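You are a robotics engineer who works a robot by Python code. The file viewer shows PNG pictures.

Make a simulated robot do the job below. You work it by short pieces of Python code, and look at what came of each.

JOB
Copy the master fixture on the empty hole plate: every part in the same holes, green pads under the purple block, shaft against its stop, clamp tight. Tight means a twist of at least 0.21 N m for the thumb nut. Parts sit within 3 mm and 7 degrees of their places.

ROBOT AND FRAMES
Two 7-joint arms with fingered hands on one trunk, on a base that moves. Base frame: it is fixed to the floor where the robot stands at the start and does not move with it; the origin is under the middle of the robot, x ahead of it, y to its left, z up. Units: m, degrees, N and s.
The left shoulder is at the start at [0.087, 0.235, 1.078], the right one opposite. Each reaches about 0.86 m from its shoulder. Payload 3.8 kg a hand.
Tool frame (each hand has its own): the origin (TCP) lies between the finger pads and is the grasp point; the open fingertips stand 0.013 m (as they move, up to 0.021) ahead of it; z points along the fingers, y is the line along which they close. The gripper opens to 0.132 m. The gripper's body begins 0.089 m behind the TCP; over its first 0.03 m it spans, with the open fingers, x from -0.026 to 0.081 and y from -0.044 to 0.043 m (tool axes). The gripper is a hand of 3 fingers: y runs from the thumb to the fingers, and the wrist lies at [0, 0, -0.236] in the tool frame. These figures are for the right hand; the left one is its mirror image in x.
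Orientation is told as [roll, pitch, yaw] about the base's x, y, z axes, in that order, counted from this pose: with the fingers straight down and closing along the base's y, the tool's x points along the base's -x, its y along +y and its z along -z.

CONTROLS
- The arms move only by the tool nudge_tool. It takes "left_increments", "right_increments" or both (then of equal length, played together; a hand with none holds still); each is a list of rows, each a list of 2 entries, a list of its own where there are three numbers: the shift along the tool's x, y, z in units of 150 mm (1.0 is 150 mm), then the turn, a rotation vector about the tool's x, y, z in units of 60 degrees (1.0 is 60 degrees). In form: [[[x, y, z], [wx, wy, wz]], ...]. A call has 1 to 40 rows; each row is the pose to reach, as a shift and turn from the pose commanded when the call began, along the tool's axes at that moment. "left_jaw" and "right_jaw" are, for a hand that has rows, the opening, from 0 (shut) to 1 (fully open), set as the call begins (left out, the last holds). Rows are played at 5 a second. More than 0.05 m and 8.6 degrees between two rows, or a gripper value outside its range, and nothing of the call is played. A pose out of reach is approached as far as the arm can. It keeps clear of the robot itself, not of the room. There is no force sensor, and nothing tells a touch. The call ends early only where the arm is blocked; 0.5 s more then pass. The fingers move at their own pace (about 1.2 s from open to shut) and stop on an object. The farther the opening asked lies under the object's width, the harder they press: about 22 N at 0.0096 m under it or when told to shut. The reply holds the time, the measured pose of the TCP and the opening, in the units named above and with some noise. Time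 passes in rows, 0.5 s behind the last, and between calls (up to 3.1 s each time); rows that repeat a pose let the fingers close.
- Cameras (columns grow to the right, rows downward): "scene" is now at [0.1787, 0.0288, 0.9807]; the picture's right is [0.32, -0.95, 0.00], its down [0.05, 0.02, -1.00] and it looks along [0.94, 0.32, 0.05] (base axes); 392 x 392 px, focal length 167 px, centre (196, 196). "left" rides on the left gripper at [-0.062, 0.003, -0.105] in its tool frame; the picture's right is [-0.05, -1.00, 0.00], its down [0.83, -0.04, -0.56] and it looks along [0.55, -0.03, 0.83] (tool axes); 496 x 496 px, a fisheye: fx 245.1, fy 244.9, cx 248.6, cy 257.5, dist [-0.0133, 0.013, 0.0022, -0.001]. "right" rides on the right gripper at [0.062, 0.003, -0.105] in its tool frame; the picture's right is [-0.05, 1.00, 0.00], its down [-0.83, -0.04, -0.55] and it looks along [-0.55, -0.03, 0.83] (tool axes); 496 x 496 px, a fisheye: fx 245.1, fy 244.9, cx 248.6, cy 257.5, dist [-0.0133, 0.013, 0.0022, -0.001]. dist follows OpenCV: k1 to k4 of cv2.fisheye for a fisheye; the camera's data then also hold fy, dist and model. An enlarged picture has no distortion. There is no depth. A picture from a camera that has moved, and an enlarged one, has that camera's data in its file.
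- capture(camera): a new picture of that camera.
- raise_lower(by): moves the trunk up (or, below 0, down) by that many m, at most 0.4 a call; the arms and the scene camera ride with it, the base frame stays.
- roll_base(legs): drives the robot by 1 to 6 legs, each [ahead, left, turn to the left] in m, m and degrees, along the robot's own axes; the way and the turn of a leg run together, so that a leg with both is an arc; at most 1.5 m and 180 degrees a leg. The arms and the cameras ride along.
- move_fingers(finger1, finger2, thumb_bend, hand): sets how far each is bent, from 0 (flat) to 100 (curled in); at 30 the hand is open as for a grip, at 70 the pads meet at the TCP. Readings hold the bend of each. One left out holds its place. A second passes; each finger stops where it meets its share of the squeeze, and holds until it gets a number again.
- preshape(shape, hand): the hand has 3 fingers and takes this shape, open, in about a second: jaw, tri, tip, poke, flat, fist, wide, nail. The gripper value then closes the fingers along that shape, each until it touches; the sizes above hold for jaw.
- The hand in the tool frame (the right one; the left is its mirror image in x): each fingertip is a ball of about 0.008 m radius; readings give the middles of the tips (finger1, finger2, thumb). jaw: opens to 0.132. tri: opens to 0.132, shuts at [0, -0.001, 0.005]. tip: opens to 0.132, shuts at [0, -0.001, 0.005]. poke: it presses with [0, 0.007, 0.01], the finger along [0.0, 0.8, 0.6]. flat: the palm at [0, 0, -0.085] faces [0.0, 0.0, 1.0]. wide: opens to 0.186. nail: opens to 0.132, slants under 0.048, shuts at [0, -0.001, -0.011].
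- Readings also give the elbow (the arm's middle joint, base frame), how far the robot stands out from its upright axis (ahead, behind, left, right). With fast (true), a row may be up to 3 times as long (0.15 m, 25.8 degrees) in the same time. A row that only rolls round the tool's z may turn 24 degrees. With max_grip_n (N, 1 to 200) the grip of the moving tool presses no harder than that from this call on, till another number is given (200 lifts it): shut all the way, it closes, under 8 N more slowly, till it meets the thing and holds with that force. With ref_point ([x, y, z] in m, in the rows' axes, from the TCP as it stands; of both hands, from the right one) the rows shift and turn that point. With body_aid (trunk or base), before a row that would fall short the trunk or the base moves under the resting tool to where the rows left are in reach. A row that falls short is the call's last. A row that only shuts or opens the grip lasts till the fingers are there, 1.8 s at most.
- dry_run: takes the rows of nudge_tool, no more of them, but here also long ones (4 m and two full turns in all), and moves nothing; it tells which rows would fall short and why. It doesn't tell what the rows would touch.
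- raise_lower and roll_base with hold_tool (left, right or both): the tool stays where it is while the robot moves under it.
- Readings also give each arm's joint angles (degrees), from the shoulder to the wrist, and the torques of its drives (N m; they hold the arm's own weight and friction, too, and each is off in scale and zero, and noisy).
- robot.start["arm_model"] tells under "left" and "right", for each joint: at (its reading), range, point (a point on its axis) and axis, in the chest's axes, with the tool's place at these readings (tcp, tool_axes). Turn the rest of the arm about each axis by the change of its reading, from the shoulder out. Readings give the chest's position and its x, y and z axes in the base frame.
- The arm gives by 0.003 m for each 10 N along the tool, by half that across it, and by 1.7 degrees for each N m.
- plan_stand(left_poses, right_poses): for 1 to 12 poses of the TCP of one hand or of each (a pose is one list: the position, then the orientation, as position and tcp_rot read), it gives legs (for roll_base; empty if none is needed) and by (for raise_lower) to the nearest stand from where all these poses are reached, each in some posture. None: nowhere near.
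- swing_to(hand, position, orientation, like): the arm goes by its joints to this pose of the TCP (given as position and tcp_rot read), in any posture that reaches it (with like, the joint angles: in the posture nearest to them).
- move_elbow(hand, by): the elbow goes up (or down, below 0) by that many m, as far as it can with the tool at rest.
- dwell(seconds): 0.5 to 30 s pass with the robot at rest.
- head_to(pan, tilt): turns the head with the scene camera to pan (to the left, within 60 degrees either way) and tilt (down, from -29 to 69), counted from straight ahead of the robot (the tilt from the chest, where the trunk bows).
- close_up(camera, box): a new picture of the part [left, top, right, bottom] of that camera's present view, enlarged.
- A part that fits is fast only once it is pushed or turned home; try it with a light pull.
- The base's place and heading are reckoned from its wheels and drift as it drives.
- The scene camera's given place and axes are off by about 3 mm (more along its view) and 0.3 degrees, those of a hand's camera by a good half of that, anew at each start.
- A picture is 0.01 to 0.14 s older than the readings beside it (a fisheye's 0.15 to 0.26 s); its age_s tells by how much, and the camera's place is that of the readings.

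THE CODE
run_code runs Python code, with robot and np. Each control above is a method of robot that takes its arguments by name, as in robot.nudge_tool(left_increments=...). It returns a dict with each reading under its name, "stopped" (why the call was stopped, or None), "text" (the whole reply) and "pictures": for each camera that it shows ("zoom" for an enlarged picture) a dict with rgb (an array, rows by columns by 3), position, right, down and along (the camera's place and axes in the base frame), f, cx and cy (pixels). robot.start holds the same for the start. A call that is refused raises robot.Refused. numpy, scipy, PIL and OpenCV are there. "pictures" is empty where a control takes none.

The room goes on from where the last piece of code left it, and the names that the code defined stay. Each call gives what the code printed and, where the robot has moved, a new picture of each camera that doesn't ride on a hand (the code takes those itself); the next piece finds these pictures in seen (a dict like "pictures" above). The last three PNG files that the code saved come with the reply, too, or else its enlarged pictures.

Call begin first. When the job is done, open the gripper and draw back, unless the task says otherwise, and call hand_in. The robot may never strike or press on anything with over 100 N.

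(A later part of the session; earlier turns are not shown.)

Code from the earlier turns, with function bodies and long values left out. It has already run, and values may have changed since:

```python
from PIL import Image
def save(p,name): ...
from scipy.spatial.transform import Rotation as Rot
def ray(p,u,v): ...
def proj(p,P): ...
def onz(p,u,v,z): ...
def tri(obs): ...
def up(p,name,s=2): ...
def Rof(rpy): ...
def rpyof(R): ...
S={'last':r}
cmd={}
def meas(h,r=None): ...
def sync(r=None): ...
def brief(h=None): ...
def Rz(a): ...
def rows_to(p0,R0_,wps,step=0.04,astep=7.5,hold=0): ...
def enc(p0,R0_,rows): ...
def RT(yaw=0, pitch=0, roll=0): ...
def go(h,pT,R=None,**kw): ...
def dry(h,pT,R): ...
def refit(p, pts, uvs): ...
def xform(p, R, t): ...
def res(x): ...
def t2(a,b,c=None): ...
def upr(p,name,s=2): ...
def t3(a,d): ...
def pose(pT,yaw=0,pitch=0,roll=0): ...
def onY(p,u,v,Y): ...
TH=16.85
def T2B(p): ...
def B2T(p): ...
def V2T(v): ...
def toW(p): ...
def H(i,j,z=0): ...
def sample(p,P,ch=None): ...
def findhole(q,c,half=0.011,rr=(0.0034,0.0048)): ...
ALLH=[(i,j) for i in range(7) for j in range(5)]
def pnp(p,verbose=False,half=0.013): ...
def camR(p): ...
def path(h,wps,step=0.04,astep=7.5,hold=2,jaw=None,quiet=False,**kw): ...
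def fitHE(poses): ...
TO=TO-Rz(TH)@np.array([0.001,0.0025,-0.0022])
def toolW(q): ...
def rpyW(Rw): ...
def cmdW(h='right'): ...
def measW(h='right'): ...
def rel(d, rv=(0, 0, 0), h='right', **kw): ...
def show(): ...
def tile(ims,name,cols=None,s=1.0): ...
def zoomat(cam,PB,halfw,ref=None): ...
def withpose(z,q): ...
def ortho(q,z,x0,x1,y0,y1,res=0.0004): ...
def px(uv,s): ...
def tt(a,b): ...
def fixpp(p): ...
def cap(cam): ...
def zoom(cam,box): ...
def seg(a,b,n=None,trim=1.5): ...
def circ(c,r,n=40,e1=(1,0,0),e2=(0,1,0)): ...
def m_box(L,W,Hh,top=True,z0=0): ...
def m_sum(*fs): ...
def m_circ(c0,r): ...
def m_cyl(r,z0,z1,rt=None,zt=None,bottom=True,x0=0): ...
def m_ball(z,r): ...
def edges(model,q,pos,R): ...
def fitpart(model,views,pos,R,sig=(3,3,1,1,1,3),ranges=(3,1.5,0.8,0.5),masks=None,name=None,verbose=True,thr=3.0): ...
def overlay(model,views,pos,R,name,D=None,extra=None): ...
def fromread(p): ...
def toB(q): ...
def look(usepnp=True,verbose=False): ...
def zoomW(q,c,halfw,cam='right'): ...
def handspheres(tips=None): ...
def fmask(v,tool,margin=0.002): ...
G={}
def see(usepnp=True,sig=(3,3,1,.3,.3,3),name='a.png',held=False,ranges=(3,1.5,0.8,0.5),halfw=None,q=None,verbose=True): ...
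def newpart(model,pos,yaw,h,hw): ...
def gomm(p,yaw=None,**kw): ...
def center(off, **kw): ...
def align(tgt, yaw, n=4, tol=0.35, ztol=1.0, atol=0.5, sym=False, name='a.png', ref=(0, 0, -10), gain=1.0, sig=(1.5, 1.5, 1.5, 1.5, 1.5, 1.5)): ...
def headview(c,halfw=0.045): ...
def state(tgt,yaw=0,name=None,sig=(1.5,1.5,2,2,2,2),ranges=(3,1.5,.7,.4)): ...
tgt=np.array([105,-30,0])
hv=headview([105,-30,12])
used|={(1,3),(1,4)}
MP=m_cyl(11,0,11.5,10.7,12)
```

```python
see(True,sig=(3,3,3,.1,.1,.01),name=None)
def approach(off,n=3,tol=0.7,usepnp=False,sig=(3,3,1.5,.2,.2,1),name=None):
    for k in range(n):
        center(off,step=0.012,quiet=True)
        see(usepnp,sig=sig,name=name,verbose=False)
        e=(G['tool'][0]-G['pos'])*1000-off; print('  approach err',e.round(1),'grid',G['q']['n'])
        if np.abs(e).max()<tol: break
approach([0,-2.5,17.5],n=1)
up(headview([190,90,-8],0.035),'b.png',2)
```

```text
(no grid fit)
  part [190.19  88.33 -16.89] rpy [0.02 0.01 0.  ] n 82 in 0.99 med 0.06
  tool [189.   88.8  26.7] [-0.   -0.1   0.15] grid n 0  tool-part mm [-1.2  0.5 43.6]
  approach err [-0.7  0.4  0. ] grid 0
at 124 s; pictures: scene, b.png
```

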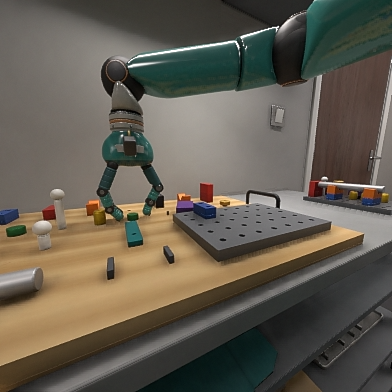

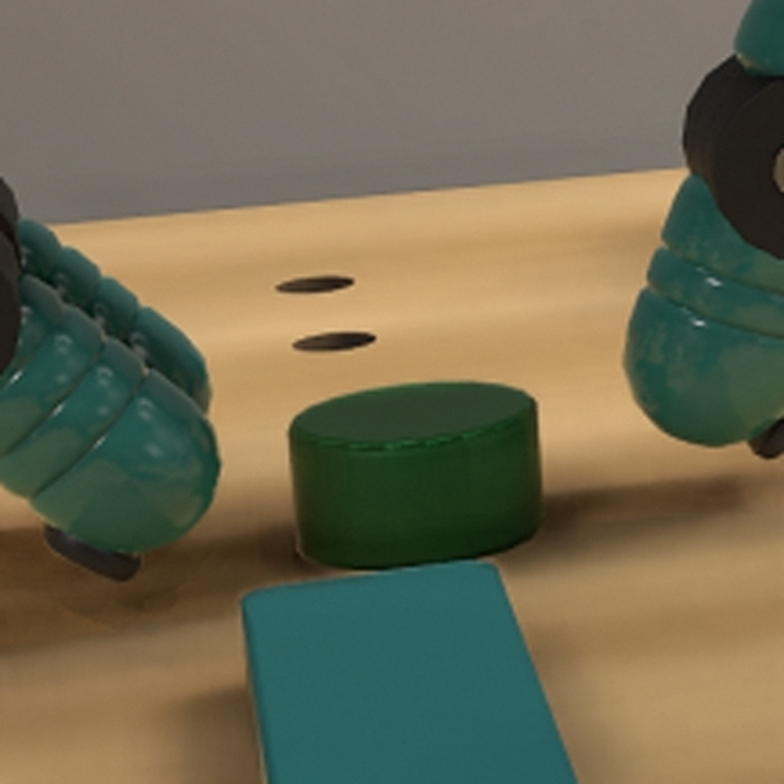

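```python
rel((0,0,0),(4,0,0),jaw=0.028/0.132,quiet=True,hold=4)
see(False,sig=(3,3,1,.2,.2,.01),name=None)
approach([0,-2.8,14.8],n=2,sig=(3,3,1,.2,.2,.01))
h1_=headview([190,90,-8],0.035)
rel((0,0,0),jaw=0,hold=5); print(S['last']['right_fingertips'])
see(False,sig=(3,3,1,.5,.5,.01),name=None)
h2_=headview([190,90,-8],0.035)
rel((0,0,14),step=0.003); rel((0,0,12),step=0.006)
see(False,held=True,sig=(2,2,1,3,3,.01),name='a.png',ranges=(3,1.5,.8,.5))
tile([h1_,h2_,headview(G['pos']*1000,0.035)],'b.png',s=1.2)
```

```text
part [190.24  88.09 -16.85] rpy [0.02 0.03 0.  ] n 81 in 0.91 med 0.09
  tool [189.4  85.6   0.4] [ 3.8  -0.2  -0.05] grid n 0  tool-part mm [-0.8 -2.5 17.3]
  approach err [ 0.4  0.1 -0.4] grid 0
right W [190.8  85.3  -2.7] err [-1.2  0.5  0.8] deg [-0.2 -0.3  0. ] open 0.0135
[[0.0114, 0.0144, 0.0052], [-0.0122, 0.0118, 0.0038], [0.0001, -0.0138, 0.0024]]
  part [190.52  88.34 -17.3 ] rpy [-0.    0.05  0.  ] n 26 in 0.92 med 0.09
  tool [190.8  85.3  -2.7] [ 3.8  -0.3   0.05] grid n 0  tool-part mm [ 0.3 -3.1 14.6]
right W [192.3  86.1  12.8] err [0.3 1.3 2.3] deg [-0.2 -0.2  0. ] open 0.0001
right W [191.4  84.8  24.6] err [-0.6  0.   2.1] deg [-0.2 -0.3  0. ] open 0.0001
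code30:84: RuntimeWarning: Mean of empty slice.
  if verbose: print('  part',(pos*1000).round(2),'rpy',Rot.from_matrix(R).as_euler('xyz',degrees=True).round(2),'n',len(e),'in %.2f'%(np.abs(e)<0.25).mean(),'med %.2f'%np.median(np.abs(e)))
numpy/_core/_methods.py:144: RuntimeWarning: invalid value encountered in scalar divide
  ret = ret.dtype.type(ret / rcount)
numpy/_core/fromnumeric.py:3860: RuntimeWarning: Mean of empty slice.
  return _methods._mean(a, axis=axis, dtype=dtype,
  part [191.1   87.85  10.  ] rpy [-0.    0.05  0.  ] n 0 in nan med nan
  tool [191.4  84.8  24.6] [ 3.8  -0.3   0.05] grid n 0  tool-part mm [ 0.3 -3.1 14.6]
at 131 s; pictures: scene, a.png, b.png
```

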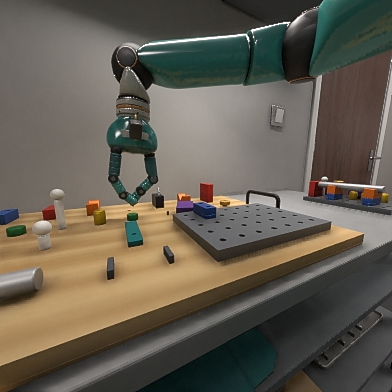

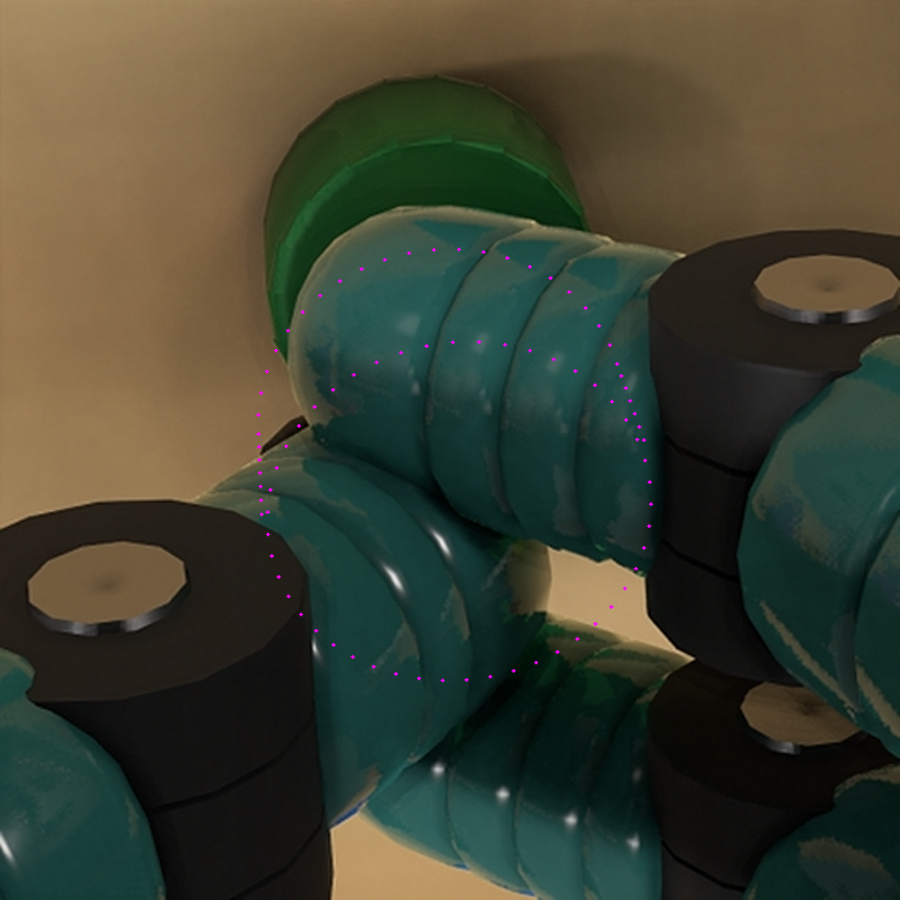

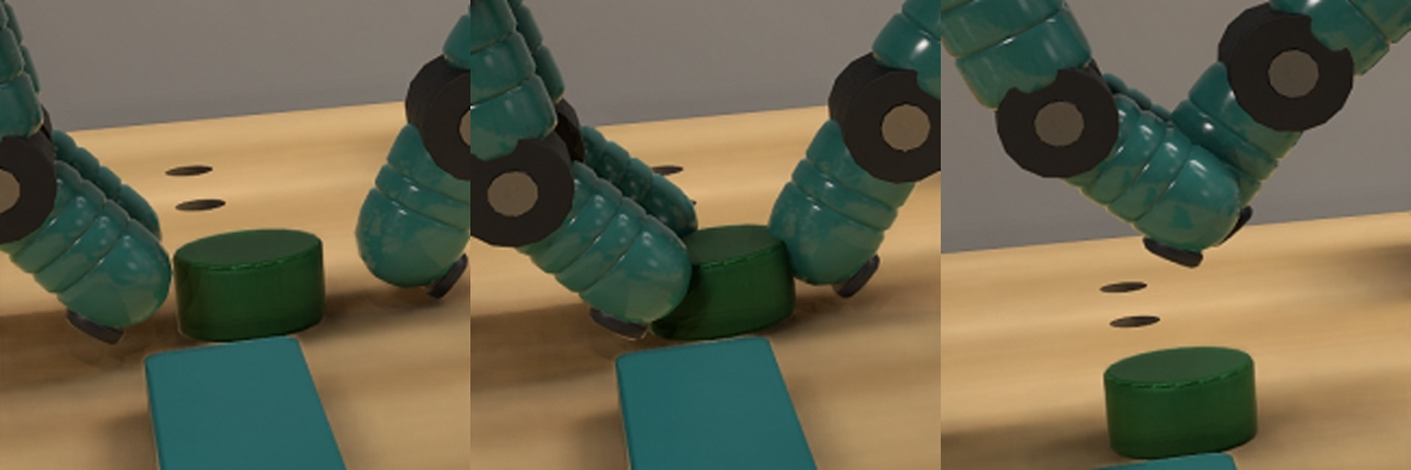

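```python
newpart(MP,[190.3,88.3,-17],0,12,25)
rel((0,0,0),jaw=0.029/0.132,quiet=True,hold=5)
see(False,sig=(3,3,1,.2,.2,.01),name=None)
approach([0,-2.0,14.8],n=2,sig=(3,3,1,.2,.2,.01))
ims=[]
for k in range(4):
    rel((0,0,-1.2),quiet=True); see(False,sig=(2,2,1,.2,.2,.01),name=None,verbose=False)
    print(((G['tool'][0]-G['pos'])*1000).round(1),'cmd z',(cmdW()[0][2]*1000).round(1),'meas z',(measW()[0][2]*1000).round(1),S['last']['right_joint torques'][:4],S['last']['right_fingertips'])
    ims.append(headview([190,90,-8],0.035))
tile(ims,'b.png',2,s=1.3)
```

```text
part [190.33  88.98 -17.09] rpy [-0.    0.01 -0.  ] n 83 in 0.96 med 0.06
  tool [191.3  84.9  24.5] [ 3.8  -0.2   0.05] grid n 0  tool-part mm [ 1.  -4.1 41.6]
  approach err [1.8 1.8 0.6] grid 0
  approach err [-0.8 -0.7  0.3] grid 0
[-1.1 -2.7 14.6] cmd z -6.1 meas z -2.3 [13.44, 3.24, 4.61, -0.86] [[0.0118, 0.0222, 0.0049], [-0.0124, 0.0212, 0.0044], [-0.0006, -0.0234, 0.0043]]
[-1.2 -2.1 14.8] cmd z -7.3 meas z -1.9 [12.59, 4.02, 3.39, 0.01] [[0.0118, 0.0222, 0.0049], [-0.0124, 0.0212, 0.0044], [-0.0006, -0.0234, 0.0043]]
[-1.  -2.6 14.6] cmd z -8.5 meas z -2.3 [10.64, 3.15, 2.83, -0.2] [[0.0118, 0.0222, 0.0049], [-0.0124, 0.0212, 0.0044], [-0.0006, -0.0234, 0.0043]]
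[-1.1 -2.5 14.6] cmd z -9.7 meas z -2.3 [10.87, 2.76, 2.64, -0.41] [[0.0118, 0.0222, 0.0049], [-0.0124, 0.0212, 0.0044], [-0.0006, -0.0234, 0.0043]]
at 138 s; pictures: scene, b.png
```

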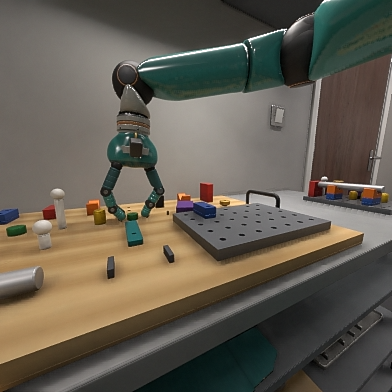

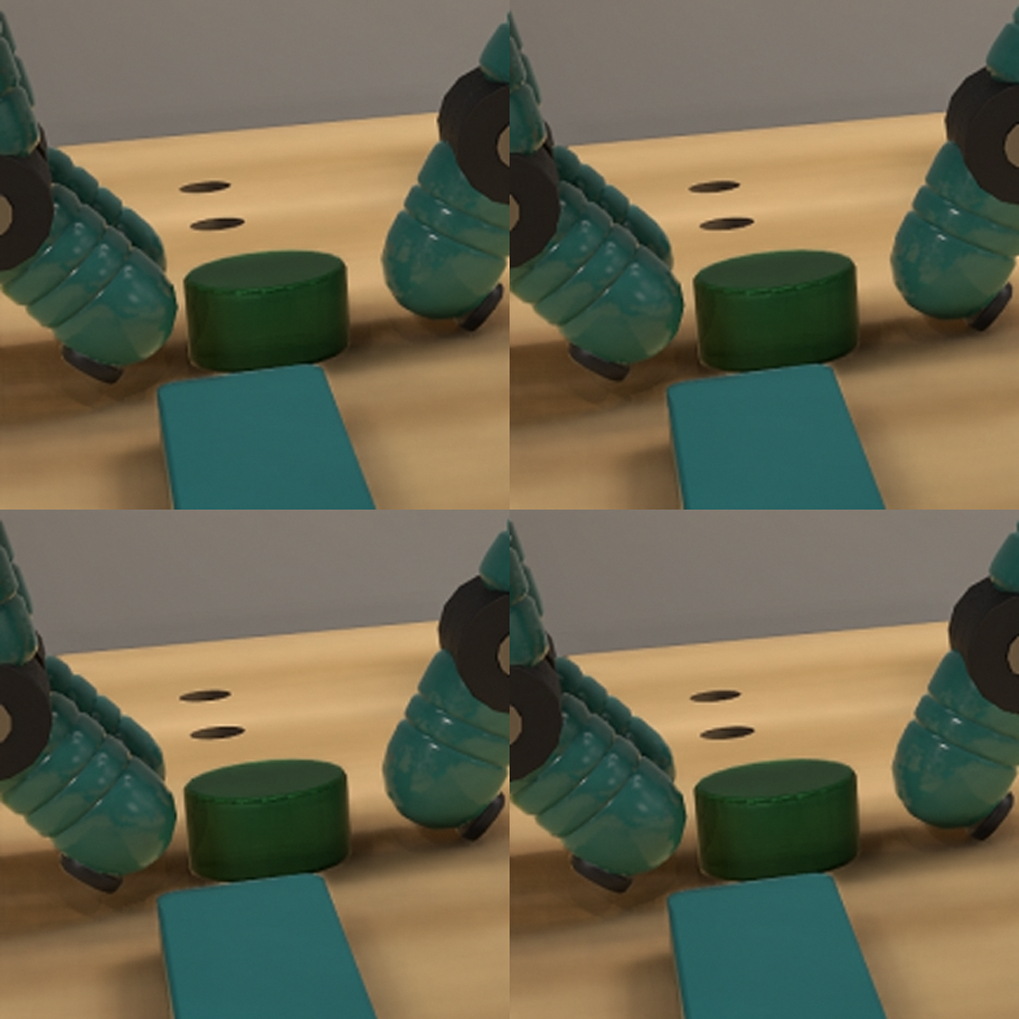

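```python
rel((0.8,0.3,5.5),quiet=True); see(False,sig=(2,2,1,.2,.2,.01),name=None); print('cmd z',(cmdW()[0][2]*1000).round(1))
rel((0,0,0),jaw=0,hold=8,max_grip_n=6); print(S['last']['right_fingertips'])
see(False,sig=(3,3,1,.5,.5,.01),name=None)
h2_=headview([190,90,-8],0.035)
rel((0,0,6),step=0.002); print(S['last']['right_fingertips'])
see(False,held=True,sig=(2,2,3,3,3,.01),name='a.png',ranges=(3,1.5,.8,.5))
tile([h2_,headview([190,90,-8],0.035)],'b.png',s=1.5)
```

```text
part [189.97  88.43 -17.16] rpy [-0.02  0.06 -0.  ] n 83 in 0.93 med 0.08
  tool [189.   85.2  -1.6] [4.   0.   0.05] grid n 0  tool-part mm [-1.  -3.3 15.6]
cmd z -4.2
right W [189.3  85.4  -2.5] err [-0.7  0.1  1.7] deg [0.1 0.  0. ] open 0.0144
[[0.0121, 0.0126, 0.005], [-0.0124, 0.0157, 0.005], [-0.0002, -0.0157, 0.0044]]
  part [191.54  87.74 -17.21] rpy [-0.03  0.12 -0.  ] n 28 in 0.93 med 0.09
  tool [189.3  85.4  -2.5] [ 4.1  -0.    0.05] grid n 0  tool-part mm [-2.3 -2.3 14.7]
right W [189.   85.7   3.6] err [-1.   0.4  1.8] deg [0.1 0.  0. ] open 0.0143
[[0.0121, 0.0126, 0.005], [-0.0124, 0.0157, 0.005], [-0.0002, -0.0157, 0.0044]]
  part [190.94  87.76 -10.94] rpy [-0.6   1.49 -0.01] n 30 in 1.00 med 0.03
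  tool [189.   85.7   3.6] [ 4.1  -0.    0.05] grid n 0  tool-part mm [-1.9 -2.1 14.5]
at 143 s; pictures: scene, a.png, b.png
```

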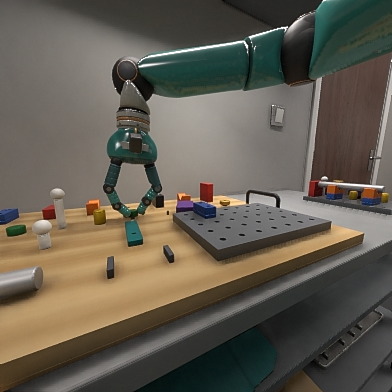

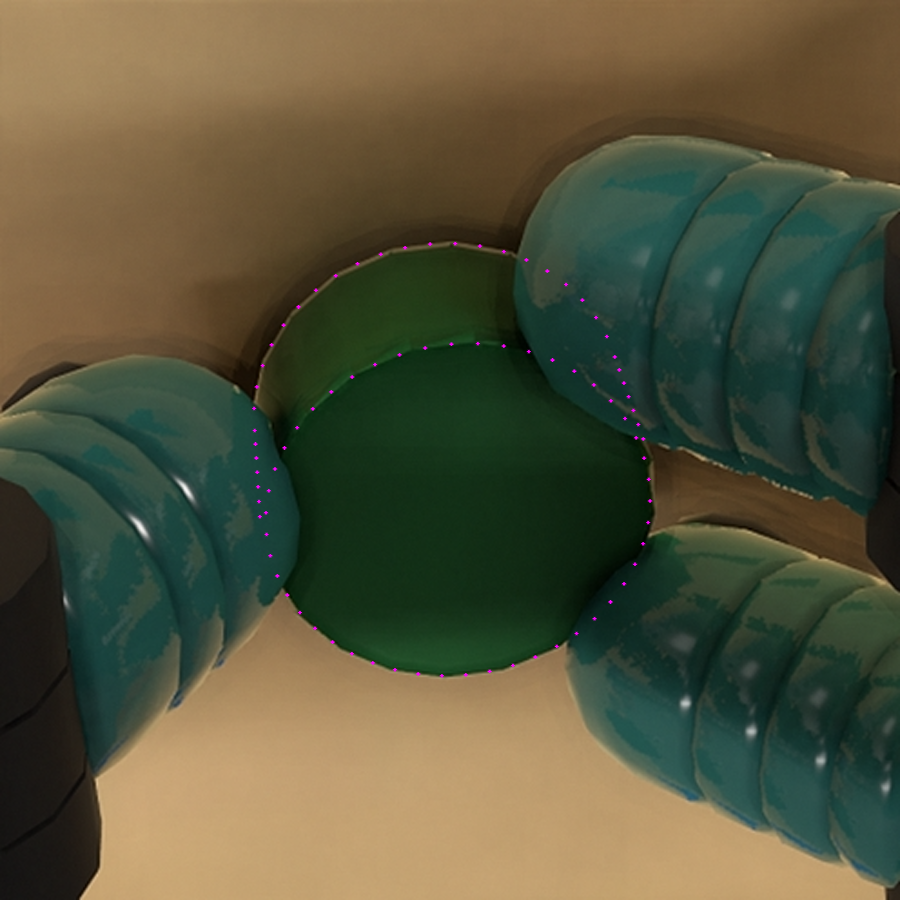

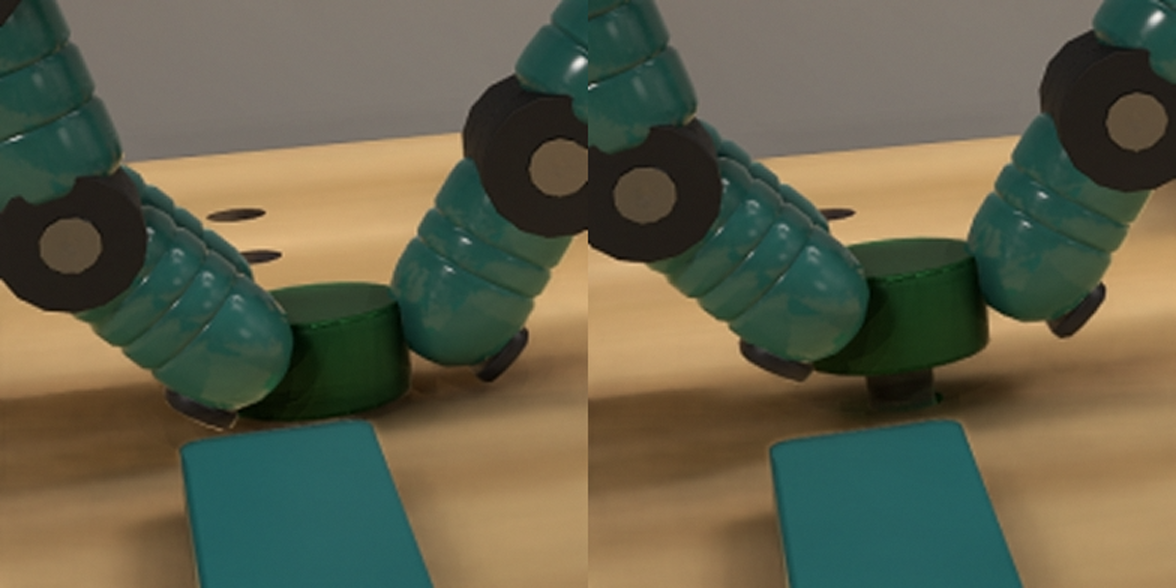

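```python
rel((0,0,8),step=0.002); rel((0,0,45),step=0.01)
see(False,held=True,sig=(2,2,1,3,3,.01),name=None)
p,R=cmdW(); path('right',[(T2B([0.028,-0.062,0.06]),cmd['right'][1]),(T2B([0.028,-0.062,0.032]),cmd['right'][1])],step=0.025)
see(True,held=True,sig=(1.5,1.5,1,2,2,.01),name='a.png')
HC={'dp':np.zeros(3),'dR':np.eye(3)}
def headlook(verbose=False,half=0.012):
    ref=cap('scene'); z=zoomat('scene',T2B([0.05,-0.075,0]),0.105,ref=ref); q0=toW(z); q=dict(q0)
    q['position']=q0['position']+HC['dp']
    for k in('right','down','along'): q[k]=HC['dR']@q0[k]
    # edge fit of the hole rims and the plate's outline
    def mod(c):
        o=[circ(H(*ij)*1000,4.17,16) for ij in ALLH if ij not in used]
        o+=[seg((-20,20,0),(-20,-200,0),40),seg((-20,20,0),(140,20,0),30),seg((-20,20,0),(-20,20,-16),8)]
        return o
    tool=measW()
    pos,R=fitpart(mod,[q],np.zeros(3),np.eye(3),sig=(3,3,3,.4,.4,.4),ranges=(4,2.5,1.5,.8,.5) if verbose else (2.5,1.5,.8,.5),masks=[fmask(q,tool,0.003)],name='c.png' if verbose else None,verbose=verbose)
    q=xform(q,R,pos)
    HC['dp']=q['position']-q0['position']; HC['dR']=camR(q)@camR(q0).T
    return withpose(ref,q)
hq=headlook(True); print(HC['dp'])
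```

```text
right W [191.2  85.4  12. ] err [1.3 0.1 2.2] deg [0.1 0.  0. ] open 0.0143
right W [189.4  86.4  57.4] err [-0.5  1.1  2.6] deg [0.1 0.  0. ] open 0.0143
  part [191.53  88.53  42.75] rpy [-0.57  1.27 -0.01] n 30 in 1.00 med 0.05
  tool [189.4  86.4  57.4] [ 4.1  -0.    0.05] grid n 0  tool-part mm [-2.1 -2.1 14.7]
right W [ 27.1 -62.   32.3] err [-0.9 -0.   0.3] deg [0.1 0.  0. ] open 0.0143
  part [ 29.17 -59.05  17.99] rpy [-0.54  1.07 -0.06] n 30 in 0.93 med 0.06
  tool [ 27.1 -61.1  32.7] [4.03 0.13 0.  ] grid n 17  tool-part mm [-2.1 -2.1 14.7]
  part [ 2.28 -0.55 -4.2 ] rpy [-0.08  0.36  0.43] n 468 in 0.93 med 0.07
[-0.00201204  0.00161408  0.00335487]
at 148 s; pictures: scene, a.png, c.png
```

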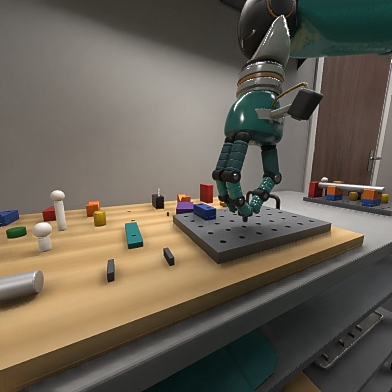

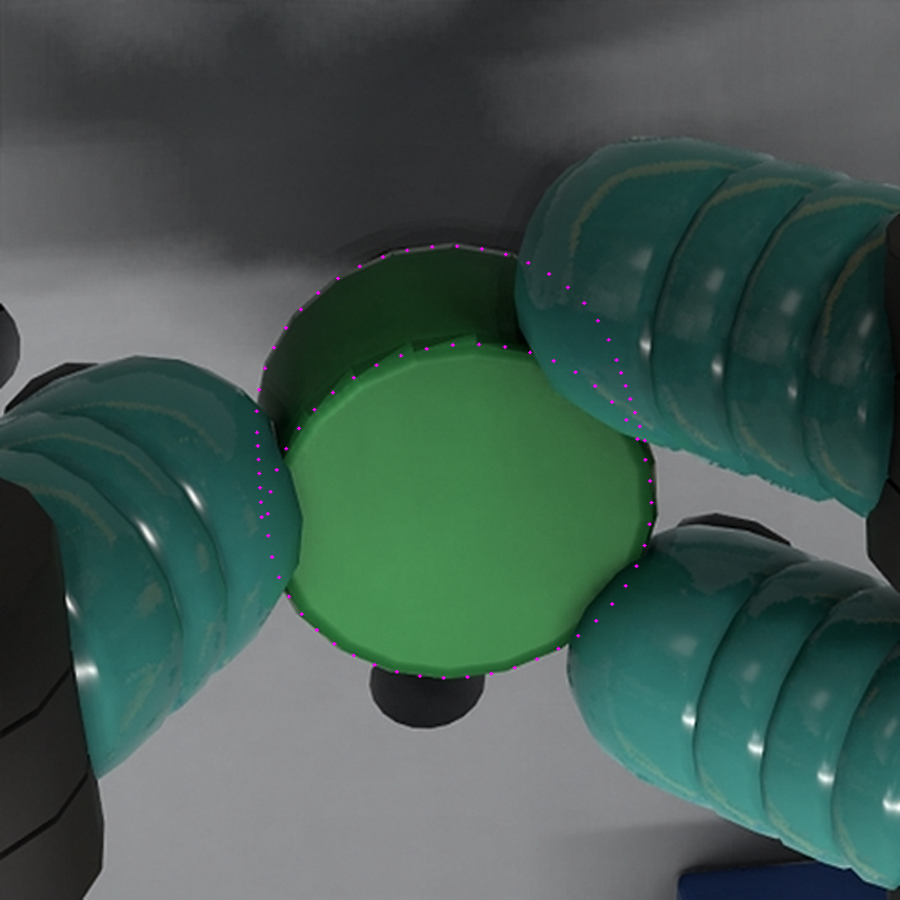

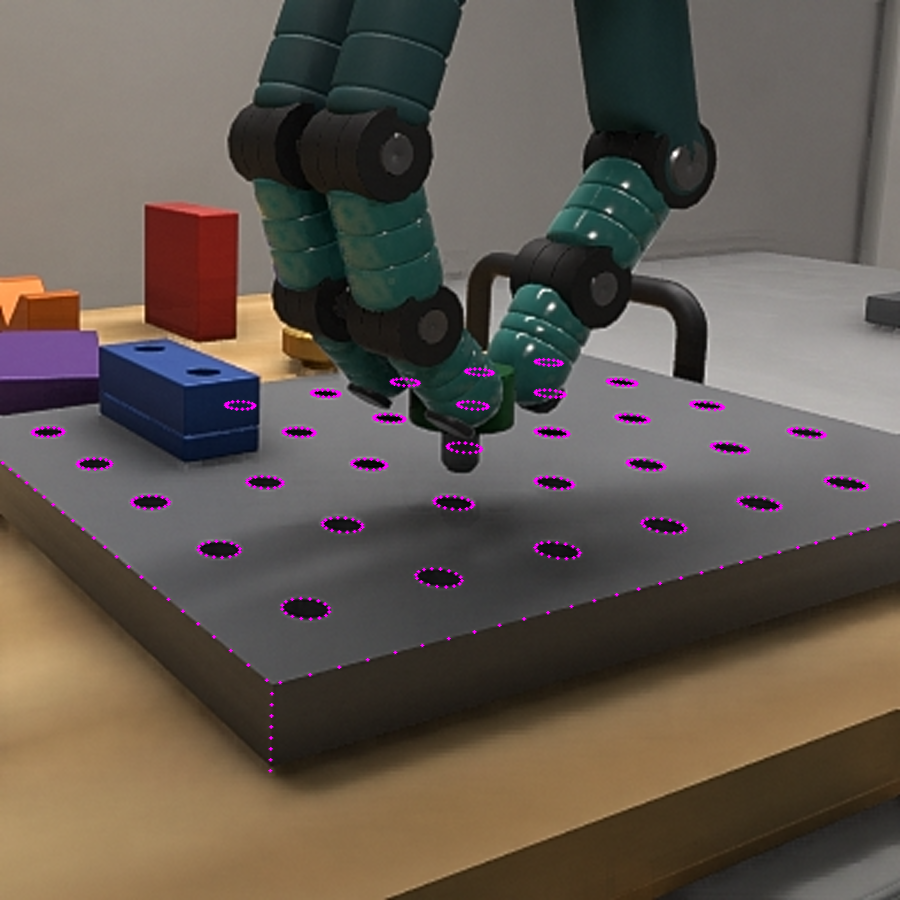

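```python
def m_pegs(xs): return m_sum(*[m_cyl(3.95,-8,-1.5,bottom=False,x0=x) for x in xs])
def headcheck(xs=(0,),name='b.png',halfw=0.03,holes=()):
    hq=headlook(); z=zoomW(hq,G['pos'],halfw,'scene')
    ex=np.vstack([circ(np.array(h,float),4.17,16)[0]/1000 for h in holes]) if len(holes) else None
    overlay(m_sum(G['model'],m_pegs(xs),*[m_circ((x,0,-10),2.5) for x in xs]),[z],G['pos'],G['R'],name,extra=ex); G['hz']=z
align([30,-60,12.5],0,sym=True,atol=2.0,sig=(1.5,1.5,.7,1.5,1.5,.01),name=None)
headcheck(holes=[(30,-60,0)])
```

```text
it 0 err mm [ 0.89 -0.86 -5.47] deg [ 0.51 -0.9   0.  ] grid 17
 it 1 err mm [-0.63 -0.02 -1.32] deg [ 0.47 -0.89  0.  ] grid 18
 it 2 err mm [0.24 0.74 0.03] deg [ 0.49 -0.87  0.  ] grid 17
 it 3 err mm [ 0.61 -0.62 -1.08] deg [ 0.46 -0.89  0.  ] grid 18
 it 4 err mm [-0.21  1.02  0.62] deg [ 0.47 -0.9   0.  ] grid 17
at 151 s; pictures: scene, b.png
```

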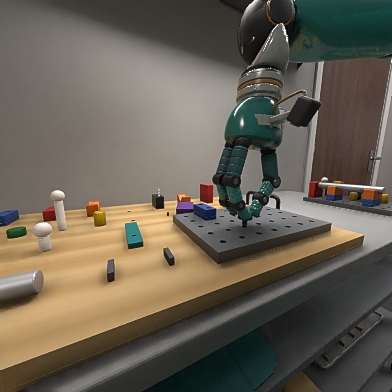

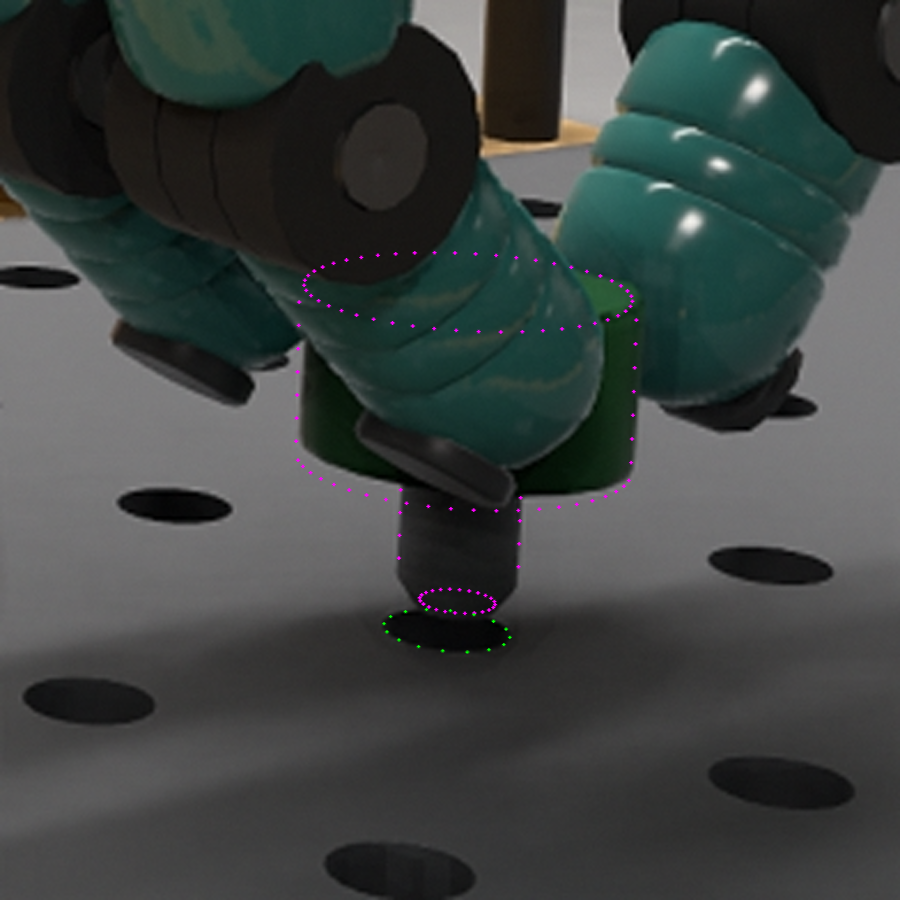

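```python
def align(tgt,yaw,n=6,tol=0.5,ztol=1.3,atol=0.6,sym=False,name='a.png',ref=(0,0,-10),sig=(1.5,1.5,1.5,1.5,1.5,1.5)):
    tgt=np.array(tgt,float); ref=np.array(ref,float)
    for k in range(n+1):
        see(True,held=True,sig=sig,name=name,ranges=(2,1,.6,.4),verbose=False)
        R=G['R']
        dR=Rot.from_rotvec(np.cross(R[:,2],[0,0,1])) if sym else Rot.from_matrix(Rz(yaw)@R.T)
        rv=np.degrees(dR.as_rotvec()); pt=G['pos']*1000+R@ref; e=tgt+Rz(yaw)@ref-pt
        print(' it',k,'err mm',e.round(2),'deg',rv.round(2),'grid',G['q']['n'])
        if (np.hypot(*e[:2])<tol and abs(e[2])<ztol and np.abs(rv).max()<atol) or k==n or G['q']['n']==0: break
        if np.abs(rv).max()<atol: rv=rv*0; dR=Rot.identity()
        arm=G['tool'][0]*1000-pt
        d=np.sign(e)*np.maximum(np.abs(e)*0.5,np.abs(e)-0.6)
        rel(d+dR.apply(arm)-arm,rv,quiet=True,step=0.01)
    return e
def insert(tgt,yaw=0,zhome=-1.0,sig=(1.5,1.5,1.5,2,2,2),push=2.5,stepz=3.0,lat=True):
    tgt=np.array(tgt,float); e=state(tgt,yaw,sig=sig); off0=(G['tool'][0]-cmdW()[0])[2]*1000; tp0=(G['tool'][0]-G['pos'])[2]*1000
    for k in range(12):
        left=e[2]-zhome
        dz=-min(stepz,max(left,0)+1.0); dl=-0.4*np.clip(e[:2],-1,1) if lat else np.zeros(2)
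        rel((*dl,dz),step=0.002,quiet=True); e=state(tgt,yaw,sig=sig)
        load=(G['tool'][0]-cmdW()[0])[2]*1000-off0; slip=tp0-(G['tool'][0]-G['pos'])[2]*1000
        if load>push or slip>1.8 or G['q']['n']==0: break
    print(' end: left %.1f load %.1f slip %.1f'%(e[2]-zhome,load,slip)); return e[2]-zhome
SR=(1.5,1.5,.7,1.5,1.5,.01)
align([30,-60,12],0,sym=True,atol=2.0,sig=SR,name=None)
insert([30,-60,0],sig=SR)
up(headview([30,-60,8],0.035),'b.png',2)
```

```text
it 0 err mm [-0.19  1.02  0.05] deg [ 0.48 -0.86  0.  ] grid 16
 it 1 err mm [-0.06  0.78 -0.14] deg [ 0.24 -0.71  0.  ] grid 17
 it 2 err mm [-0.15  0.88  0.87] deg [ 0.11 -0.61  0.  ] grid 18
 it 3 err mm [-0.36 -0.22  0.02] deg [ 0.03 -0.57  0.  ] grid 17
  part-tgt [ 0.46  0.23 11.97] rpy [ 0.   0.6 -0.1] tool-part [-1.8 -1.6 14.6] tool-cmd [-0.2  0.1  1.4] grid 17 tq [8.69, 1.86, 4.77, -1.57]
  part-tgt [0.65 0.02 8.16] rpy [ 0.   0.6 -0.1] tool-part [-1.8 -1.6 14.6] tool-cmd [ 0.2 -0.   0.6] grid 19 tq [9.02, 2.15, 5.25, -1.29]
  part-tgt [0.68 0.11 5.98] rpy [ 0.1  0.6 -0.1] tool-part [-1.8 -1.6 14.6] tool-cmd [0.4 0.  1.4] grid 18 tq [8.57, 2.04, 5.17, -0.91]
  part-tgt [0.09 0.33 2.56] rpy [ 0.3  0.4 -0.1] tool-part [-2.  -1.5 14.5] tool-cmd [-0.   0.4  1. ] grid 17 tq [8.99, 2.32, 4.58, -0.73]
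  part-tgt [ 0.24  0.44 -0.02] rpy [ 0.3  0.4 -0.1] tool-part [-1.9 -1.7 14.6] tool-cmd [0.2 0.4 1.4] grid 17 tq [9.37, 2.15, 4.77, -0.61]
  part-tgt [ 0.16  0.29 -1.07] rpy [ 0.2  0.2 -0.1] tool-part [-2.4 -1.9 14.5] tool-cmd [-0.3  0.3  2.2] grid 19 tq [7.78, 2.24, 3.79, -0.28]
  part-tgt [ 0.25  0.21 -1.14] rpy [ 0.1 -0.1 -0.1] tool-part [-2.6 -2.  14.4] tool-cmd [-0.3  0.2  3.1] grid 19 tq [7.68, 1.38, 2.93, 0.47]
  part-tgt [ 0.36  0.26 -1.3 ] rpy [ 0.1 -0.5 -0.1] tool-part [-2.8 -2.3 14.3] tool-cmd [-0.3  0.   3.9] grid 18 tq [6.36, 1.32, 2.77, 0.72]
 end: left -0.3 load 2.5 slip 0.2
at 159 s; pictures: scene, b.png
```

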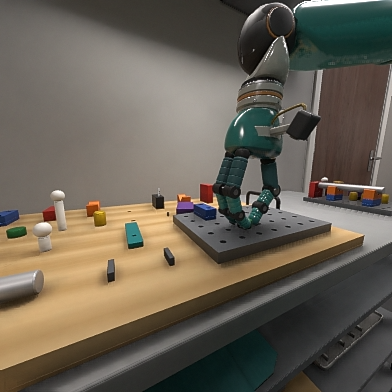

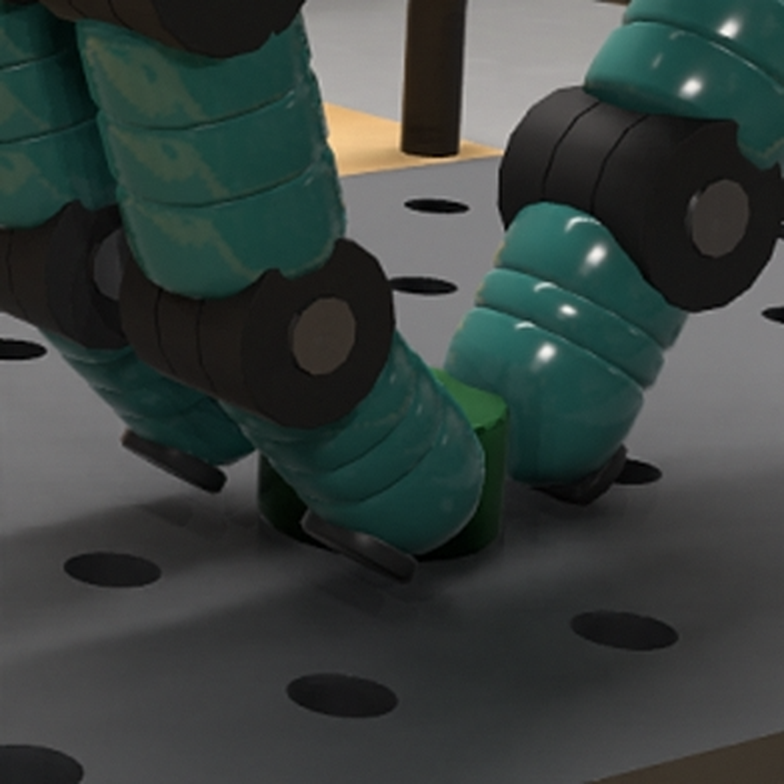

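```python
def release(opening,unload=2.5,lift=30,name='a.png',sig=(1.5,1.5,1.5,1.5,1.5,1.5)):
    rel((0,0,unload),quiet=True,hold=1)
    rel((0,0,0),jaw=opening/132,hold=5,quiet=True)
    rel((0,0,lift),step=0.008,quiet=True)
    see(True,sig=sig,name=name)
release(27,sig=(1.5,1.5,1.5,1.5,1.5,.01)); used|={(2,1)}
# obstacles in mm: ('box',cx,cy,hx,hy,z0,z1) ('cyl',cx,cy,r,z0,z1) ('ball',cx,cy,cz,r)
OB={'riser1':('box',105,-30,25,11,0,20),'pad1':('cyl',30,-60,11,0,12)}
def sdf(o,P):
    if o[0]=='ball': return np.linalg.norm(P-np.array(o[1:4]),axis=1)-o[4]
    if o[0]=='box': d=np.c_[np.abs(P[:,0]-o[1])-o[3],np.abs(P[:,1]-o[2])-o[4],np.abs(P[:,2]-(o[5]+o[6])/2)-(o[6]-o[5])/2]
    else: d=np.c_[np.hypot(P[:,0]-o[1],P[:,1]-o[2])-o[3],np.abs(P[:,2]-(o[4]+o[5])/2)-(o[5]-o[4])/2]
    return np.linalg.norm(np.maximum(d,0),axis=1)+np.minimum(d.max(1),0)
def clearance(c,tcpz,yaw,openings,yoff=0,ob=None,roll=0):
    ob=ob or OB; R=Rz(yaw)@Rof([roll,0,0]); best=(99,'')
    for w in openings:
        h=(w/2+8)/1000; s=handspheres(np.array([[.012,h,.005],[-.012,h,.005],[0,-h-.001,.004]]))*1000
        P=s[:,:3]@R.T+np.array([c[0],c[1],tcpz])+R@np.array([0,yoff,0])
        for n,o in ob.items():
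            d=(sdf(o,P)-s[:,3]).min()
            if d<best[0]: best=(round(float(d),1),n)
    return best
def scan(name,c,tcpz,openings,yoff=0,ob=None,yaws=range(-180,121,15)):
    print(name,' '.join('%d:%.0f'%(y,clearance(c,tcpz,y,openings,yoff,ob)[0]) for y in yaws))
ob=dict(OB)
scan('pad2',(30,-90),14,(15,25),-2,ob); ob['pad2']=('cyl',30,-90,11,0,12)
scan('fence',(0,-75),20,(46,58),0,ob,[0,-180]); ob['fence']=('box',0,-75,10,25,0,22)
scan('pin22',(60,-60),22,(14,24),-2,ob); ob['pin22']=('cyl',60,-60,10.5,0,26)
scan('pin32',(60,-90),22,(14,24),-2,ob); ob['pin32']=('cyl',60,-90,10.5,0,26)
scan('pin11',(30,-30),22,(14,24),-2,ob); ob['pin11']=('cyl',30,-30,10.5,0,26)
scan('short',(0,-120),32,(12,24),-2,ob); ob['short']=('ball',0,-120,28,10)
for z in (30,32,34,36): scan('purple %d'%z,(30,-75),z,(36,44),0,ob,[-90,90])
```

```text
part [ 30.28 -59.51  -1.  ] rpy [-0.07 -0.47 -0.1 ] n 83 in 0.95 med 0.06
  tool [ 27.5 -62.4  43.1] [ 4.1   0.03 -0.04] grid n 19  tool-part mm [-2.7 -2.9 44.1]
pad2 -180:-10 -165:-10 -150:-4 -135:2 -120:7 -105:8 -90:4 -75:-1 -60:-5 -45:-9 -30:-11 -15:-8 0:-5 15:-8 30:-11 45:-9 60:-5 75:-1 90:4 105:8 120:7
fence 0:5 -180:5
pin22 -180:4 -165:7 -150:8 -135:4 -120:-1 -105:-2 -90:-2 -75:-5 -60:-2 -45:2 -30:-2 -15:-5 0:-0 15:0 30:-2 45:-3 60:-3 75:-3 90:-0 105:-3 120:-3
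pin32 -180:-14 -165:-11 -150:-4 -135:2 -120:-1 -105:-2 -90:-2 -75:-2 -60:-5 -45:-10 -30:-12 -15:-11 0:-6 15:-11 30:-12 45:-10 60:-5 75:-3 90:-0 105:-3 120:-3
pin11 -180:-1 -165:-6 -150:-5 -135:-3 -120:-5 -105:-6 -90:-1 -75:4 -60:-2 -45:-7 -30:-2 -15:-2 0:-2 15:-2 30:-4 45:-7 60:-4 75:3 90:-0 105:-6 120:-3
short -180:-2 -165:-2 -150:-2 -135:1 -120:6 -105:5 -90:2 -75:-1 -60:-3 -45:-3 -30:-3 -15:-3 0:-2 15:-3 30:-3 45:-3 60:-3 75:-1 90:2 105:5 120:6
purple 30 -90:-9 90:-5
purple 32 -90:-7 90:-3
purple 34 -90:-5 90:-2
purple 36 -90:-3 90:-0
at 163 s; pictures: scene, a.png
```

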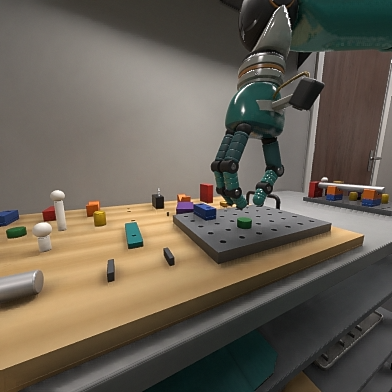

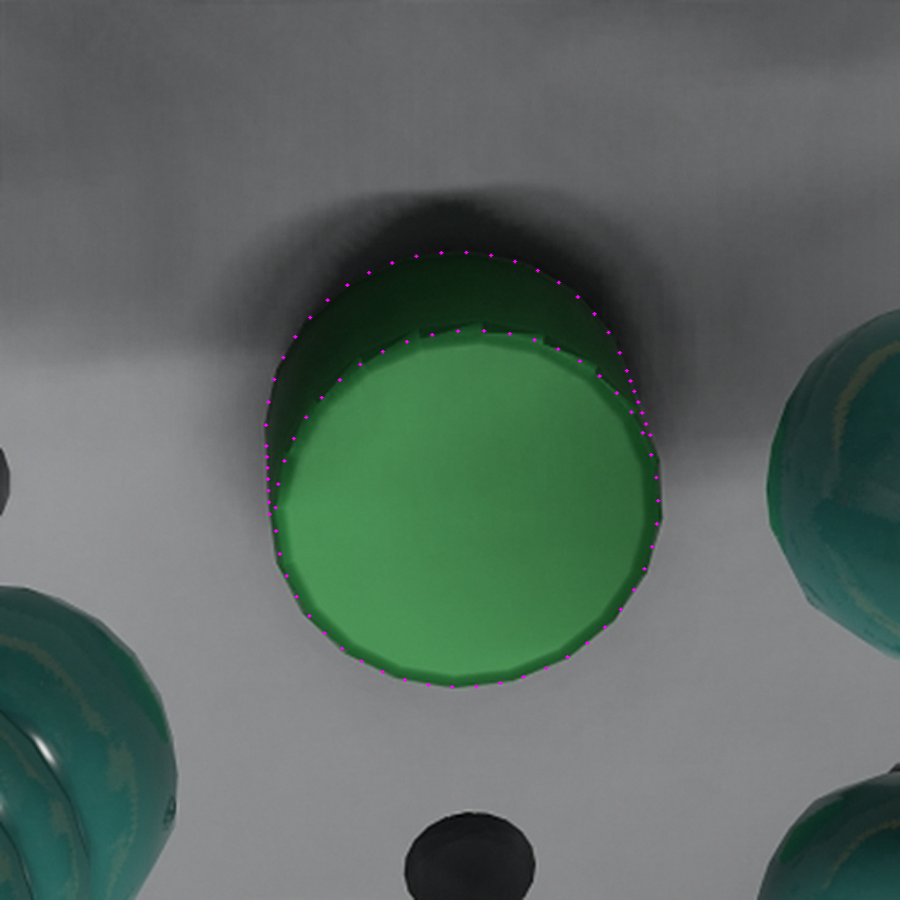

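```python
def relocate(verbose=True):
    # refit TH, TO from the grid seen by the right camera
    global TH,TO
    p=cap('right'); best=None
    q0=fromread(p)
    for dx,dy in [(0,0),(.009,0),(-.009,0),(0,.009),(0,-.009),(.009,.009),(-.009,-.009),(.009,-.009),(-.009,.009)]:
        qq=dict(q0); qq['position']=q0['position']+[dx,dy,0]
        q=pnp(toB(qq),half=0.012)
        if q is not None and q['rms']<0.2 and (best is None or len(q['obs'][0])>len(best['obs'][0])): best=q
    pw,Rw=toolW(best); pm,Rm_=meas('right')
    D=Rm_@Rw.T; th=np.degrees(np.arctan2(D[1,0]-D[0,1],D[0,0]+D[1,1])); to=pm-Rz(th)@pw
    print('relocate n',len(best['obs'][0]),'dTH %.2f'%(th-TH),'shift of the tool in W',((pw-B2T(pm))*1000).round(1))
    TH,TO=th,to; return best
gomm([60,-40,130],0,jaw=0.06/0.132)
r=robot.roll_base(legs=[[-0.003,0.17,0.6]]); sync(r); brief()
r=robot.head_to(pan=-40,tilt=10); S['last']=r
gomm([70,-70,120],0); q=relocate(); up(q,'a.png',2)
for pT,yaw in [([285,315,2],0),([285,240,4],90),([285,240,4],-90),([285,-135,33],0),([285,-60,10],0),([190,320,5],0),([30,-165,25],-90),([30,-165,25],90),([0,-120,32],-120),([60,-60,25],-150),([30,-30,25],-75),([30,-75,35],90)]:
    print(pT,yaw,dry('right',np.array(pT)/1000,RT(yaw)).split('\nright fingertips')[0][:150])
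```

```text
right W [ 55.1 -39.  134.8] err [-4.9  1.   4.8] deg [0.1 0.1 0. ] open 0.0595
left [0.2432, 0.7553, 1.0592] [-0.1, 0.0, 47.0] open 0.1318 q [117.1, 146.7, -61.1, 125.4, -55.7, 111.9, -46.5] elb [-0.0225, 0.7139, 1.1694]
right [0.6193, 0.1847, 1.0095] [0.1, 0.2, 17.4] open 0.0595 q [133.8, 81.2, -78.5, 122.6, 117.8, -93.8, -18.6] elb [0.5875, -0.1109, 1.2119]
base [0.1842, 0.2476, 17.4] chest [0.2243, 0.2588, 1.0744] t 166.8 stopped None
right W [ 68.5 -71.7 121.9] err [-1.5 -1.7  1.9] deg [ 0.  -0.2  0.1] open 0.06
relocate n 30 dTH -0.06 shift of the tool in W [0.5 3.9 0.1]
[285, 315, 2] 0 every row is in reach
[285, 240, 4] 90 every row is in reach
[285, 240, 4] -90 every row is in reach
[285, -135, 33] 0 every row is in reach
[285, -60, 10] 0 every row is in reach
[190, 320, 5] 0 every row is in reach
[30, -165, 25] -90 every row is in reach
[30, -165, 25] 90 every row is in reach
[0, -120, 32] -120 every row is in reach
[60, -60, 25] -150 every row is in reach
[30, -30, 25] -75 every row is in reach
[30, -75, 35] 90 every row is in reach
at 170 s; pictures: scene, a.png
```

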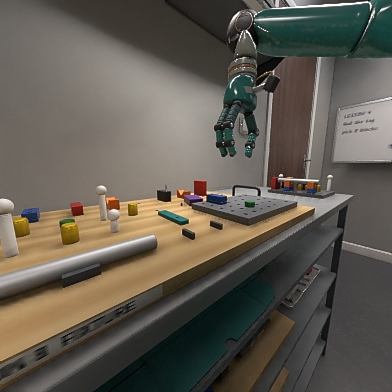

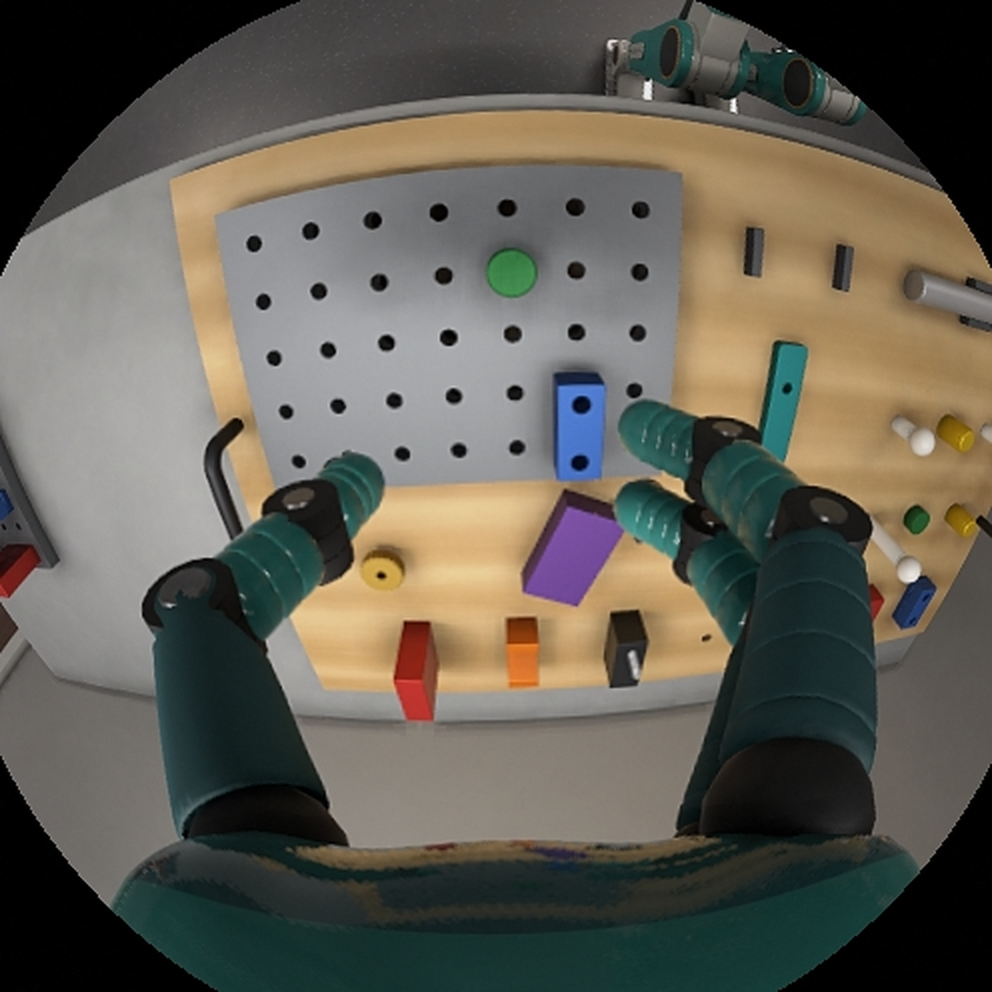

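```python
up(zoom('scene',[320,95,392,167]),'c.png',1.5)
gomm([170,250,130],0,jaw=1); q=look(False); up(q,'a.png',1.5)
Image.fromarray(ortho(q,-0.016,0.0,0.34,0.05,0.40)).save('b.png')
```

```text
right W [169.6 251.5 130. ] err [-0.4  1.5  0. ] deg [ 0.  -0.2  0.2] open 0.1309
at 172 s; pictures: scene, c.png, a.png, b.png
```

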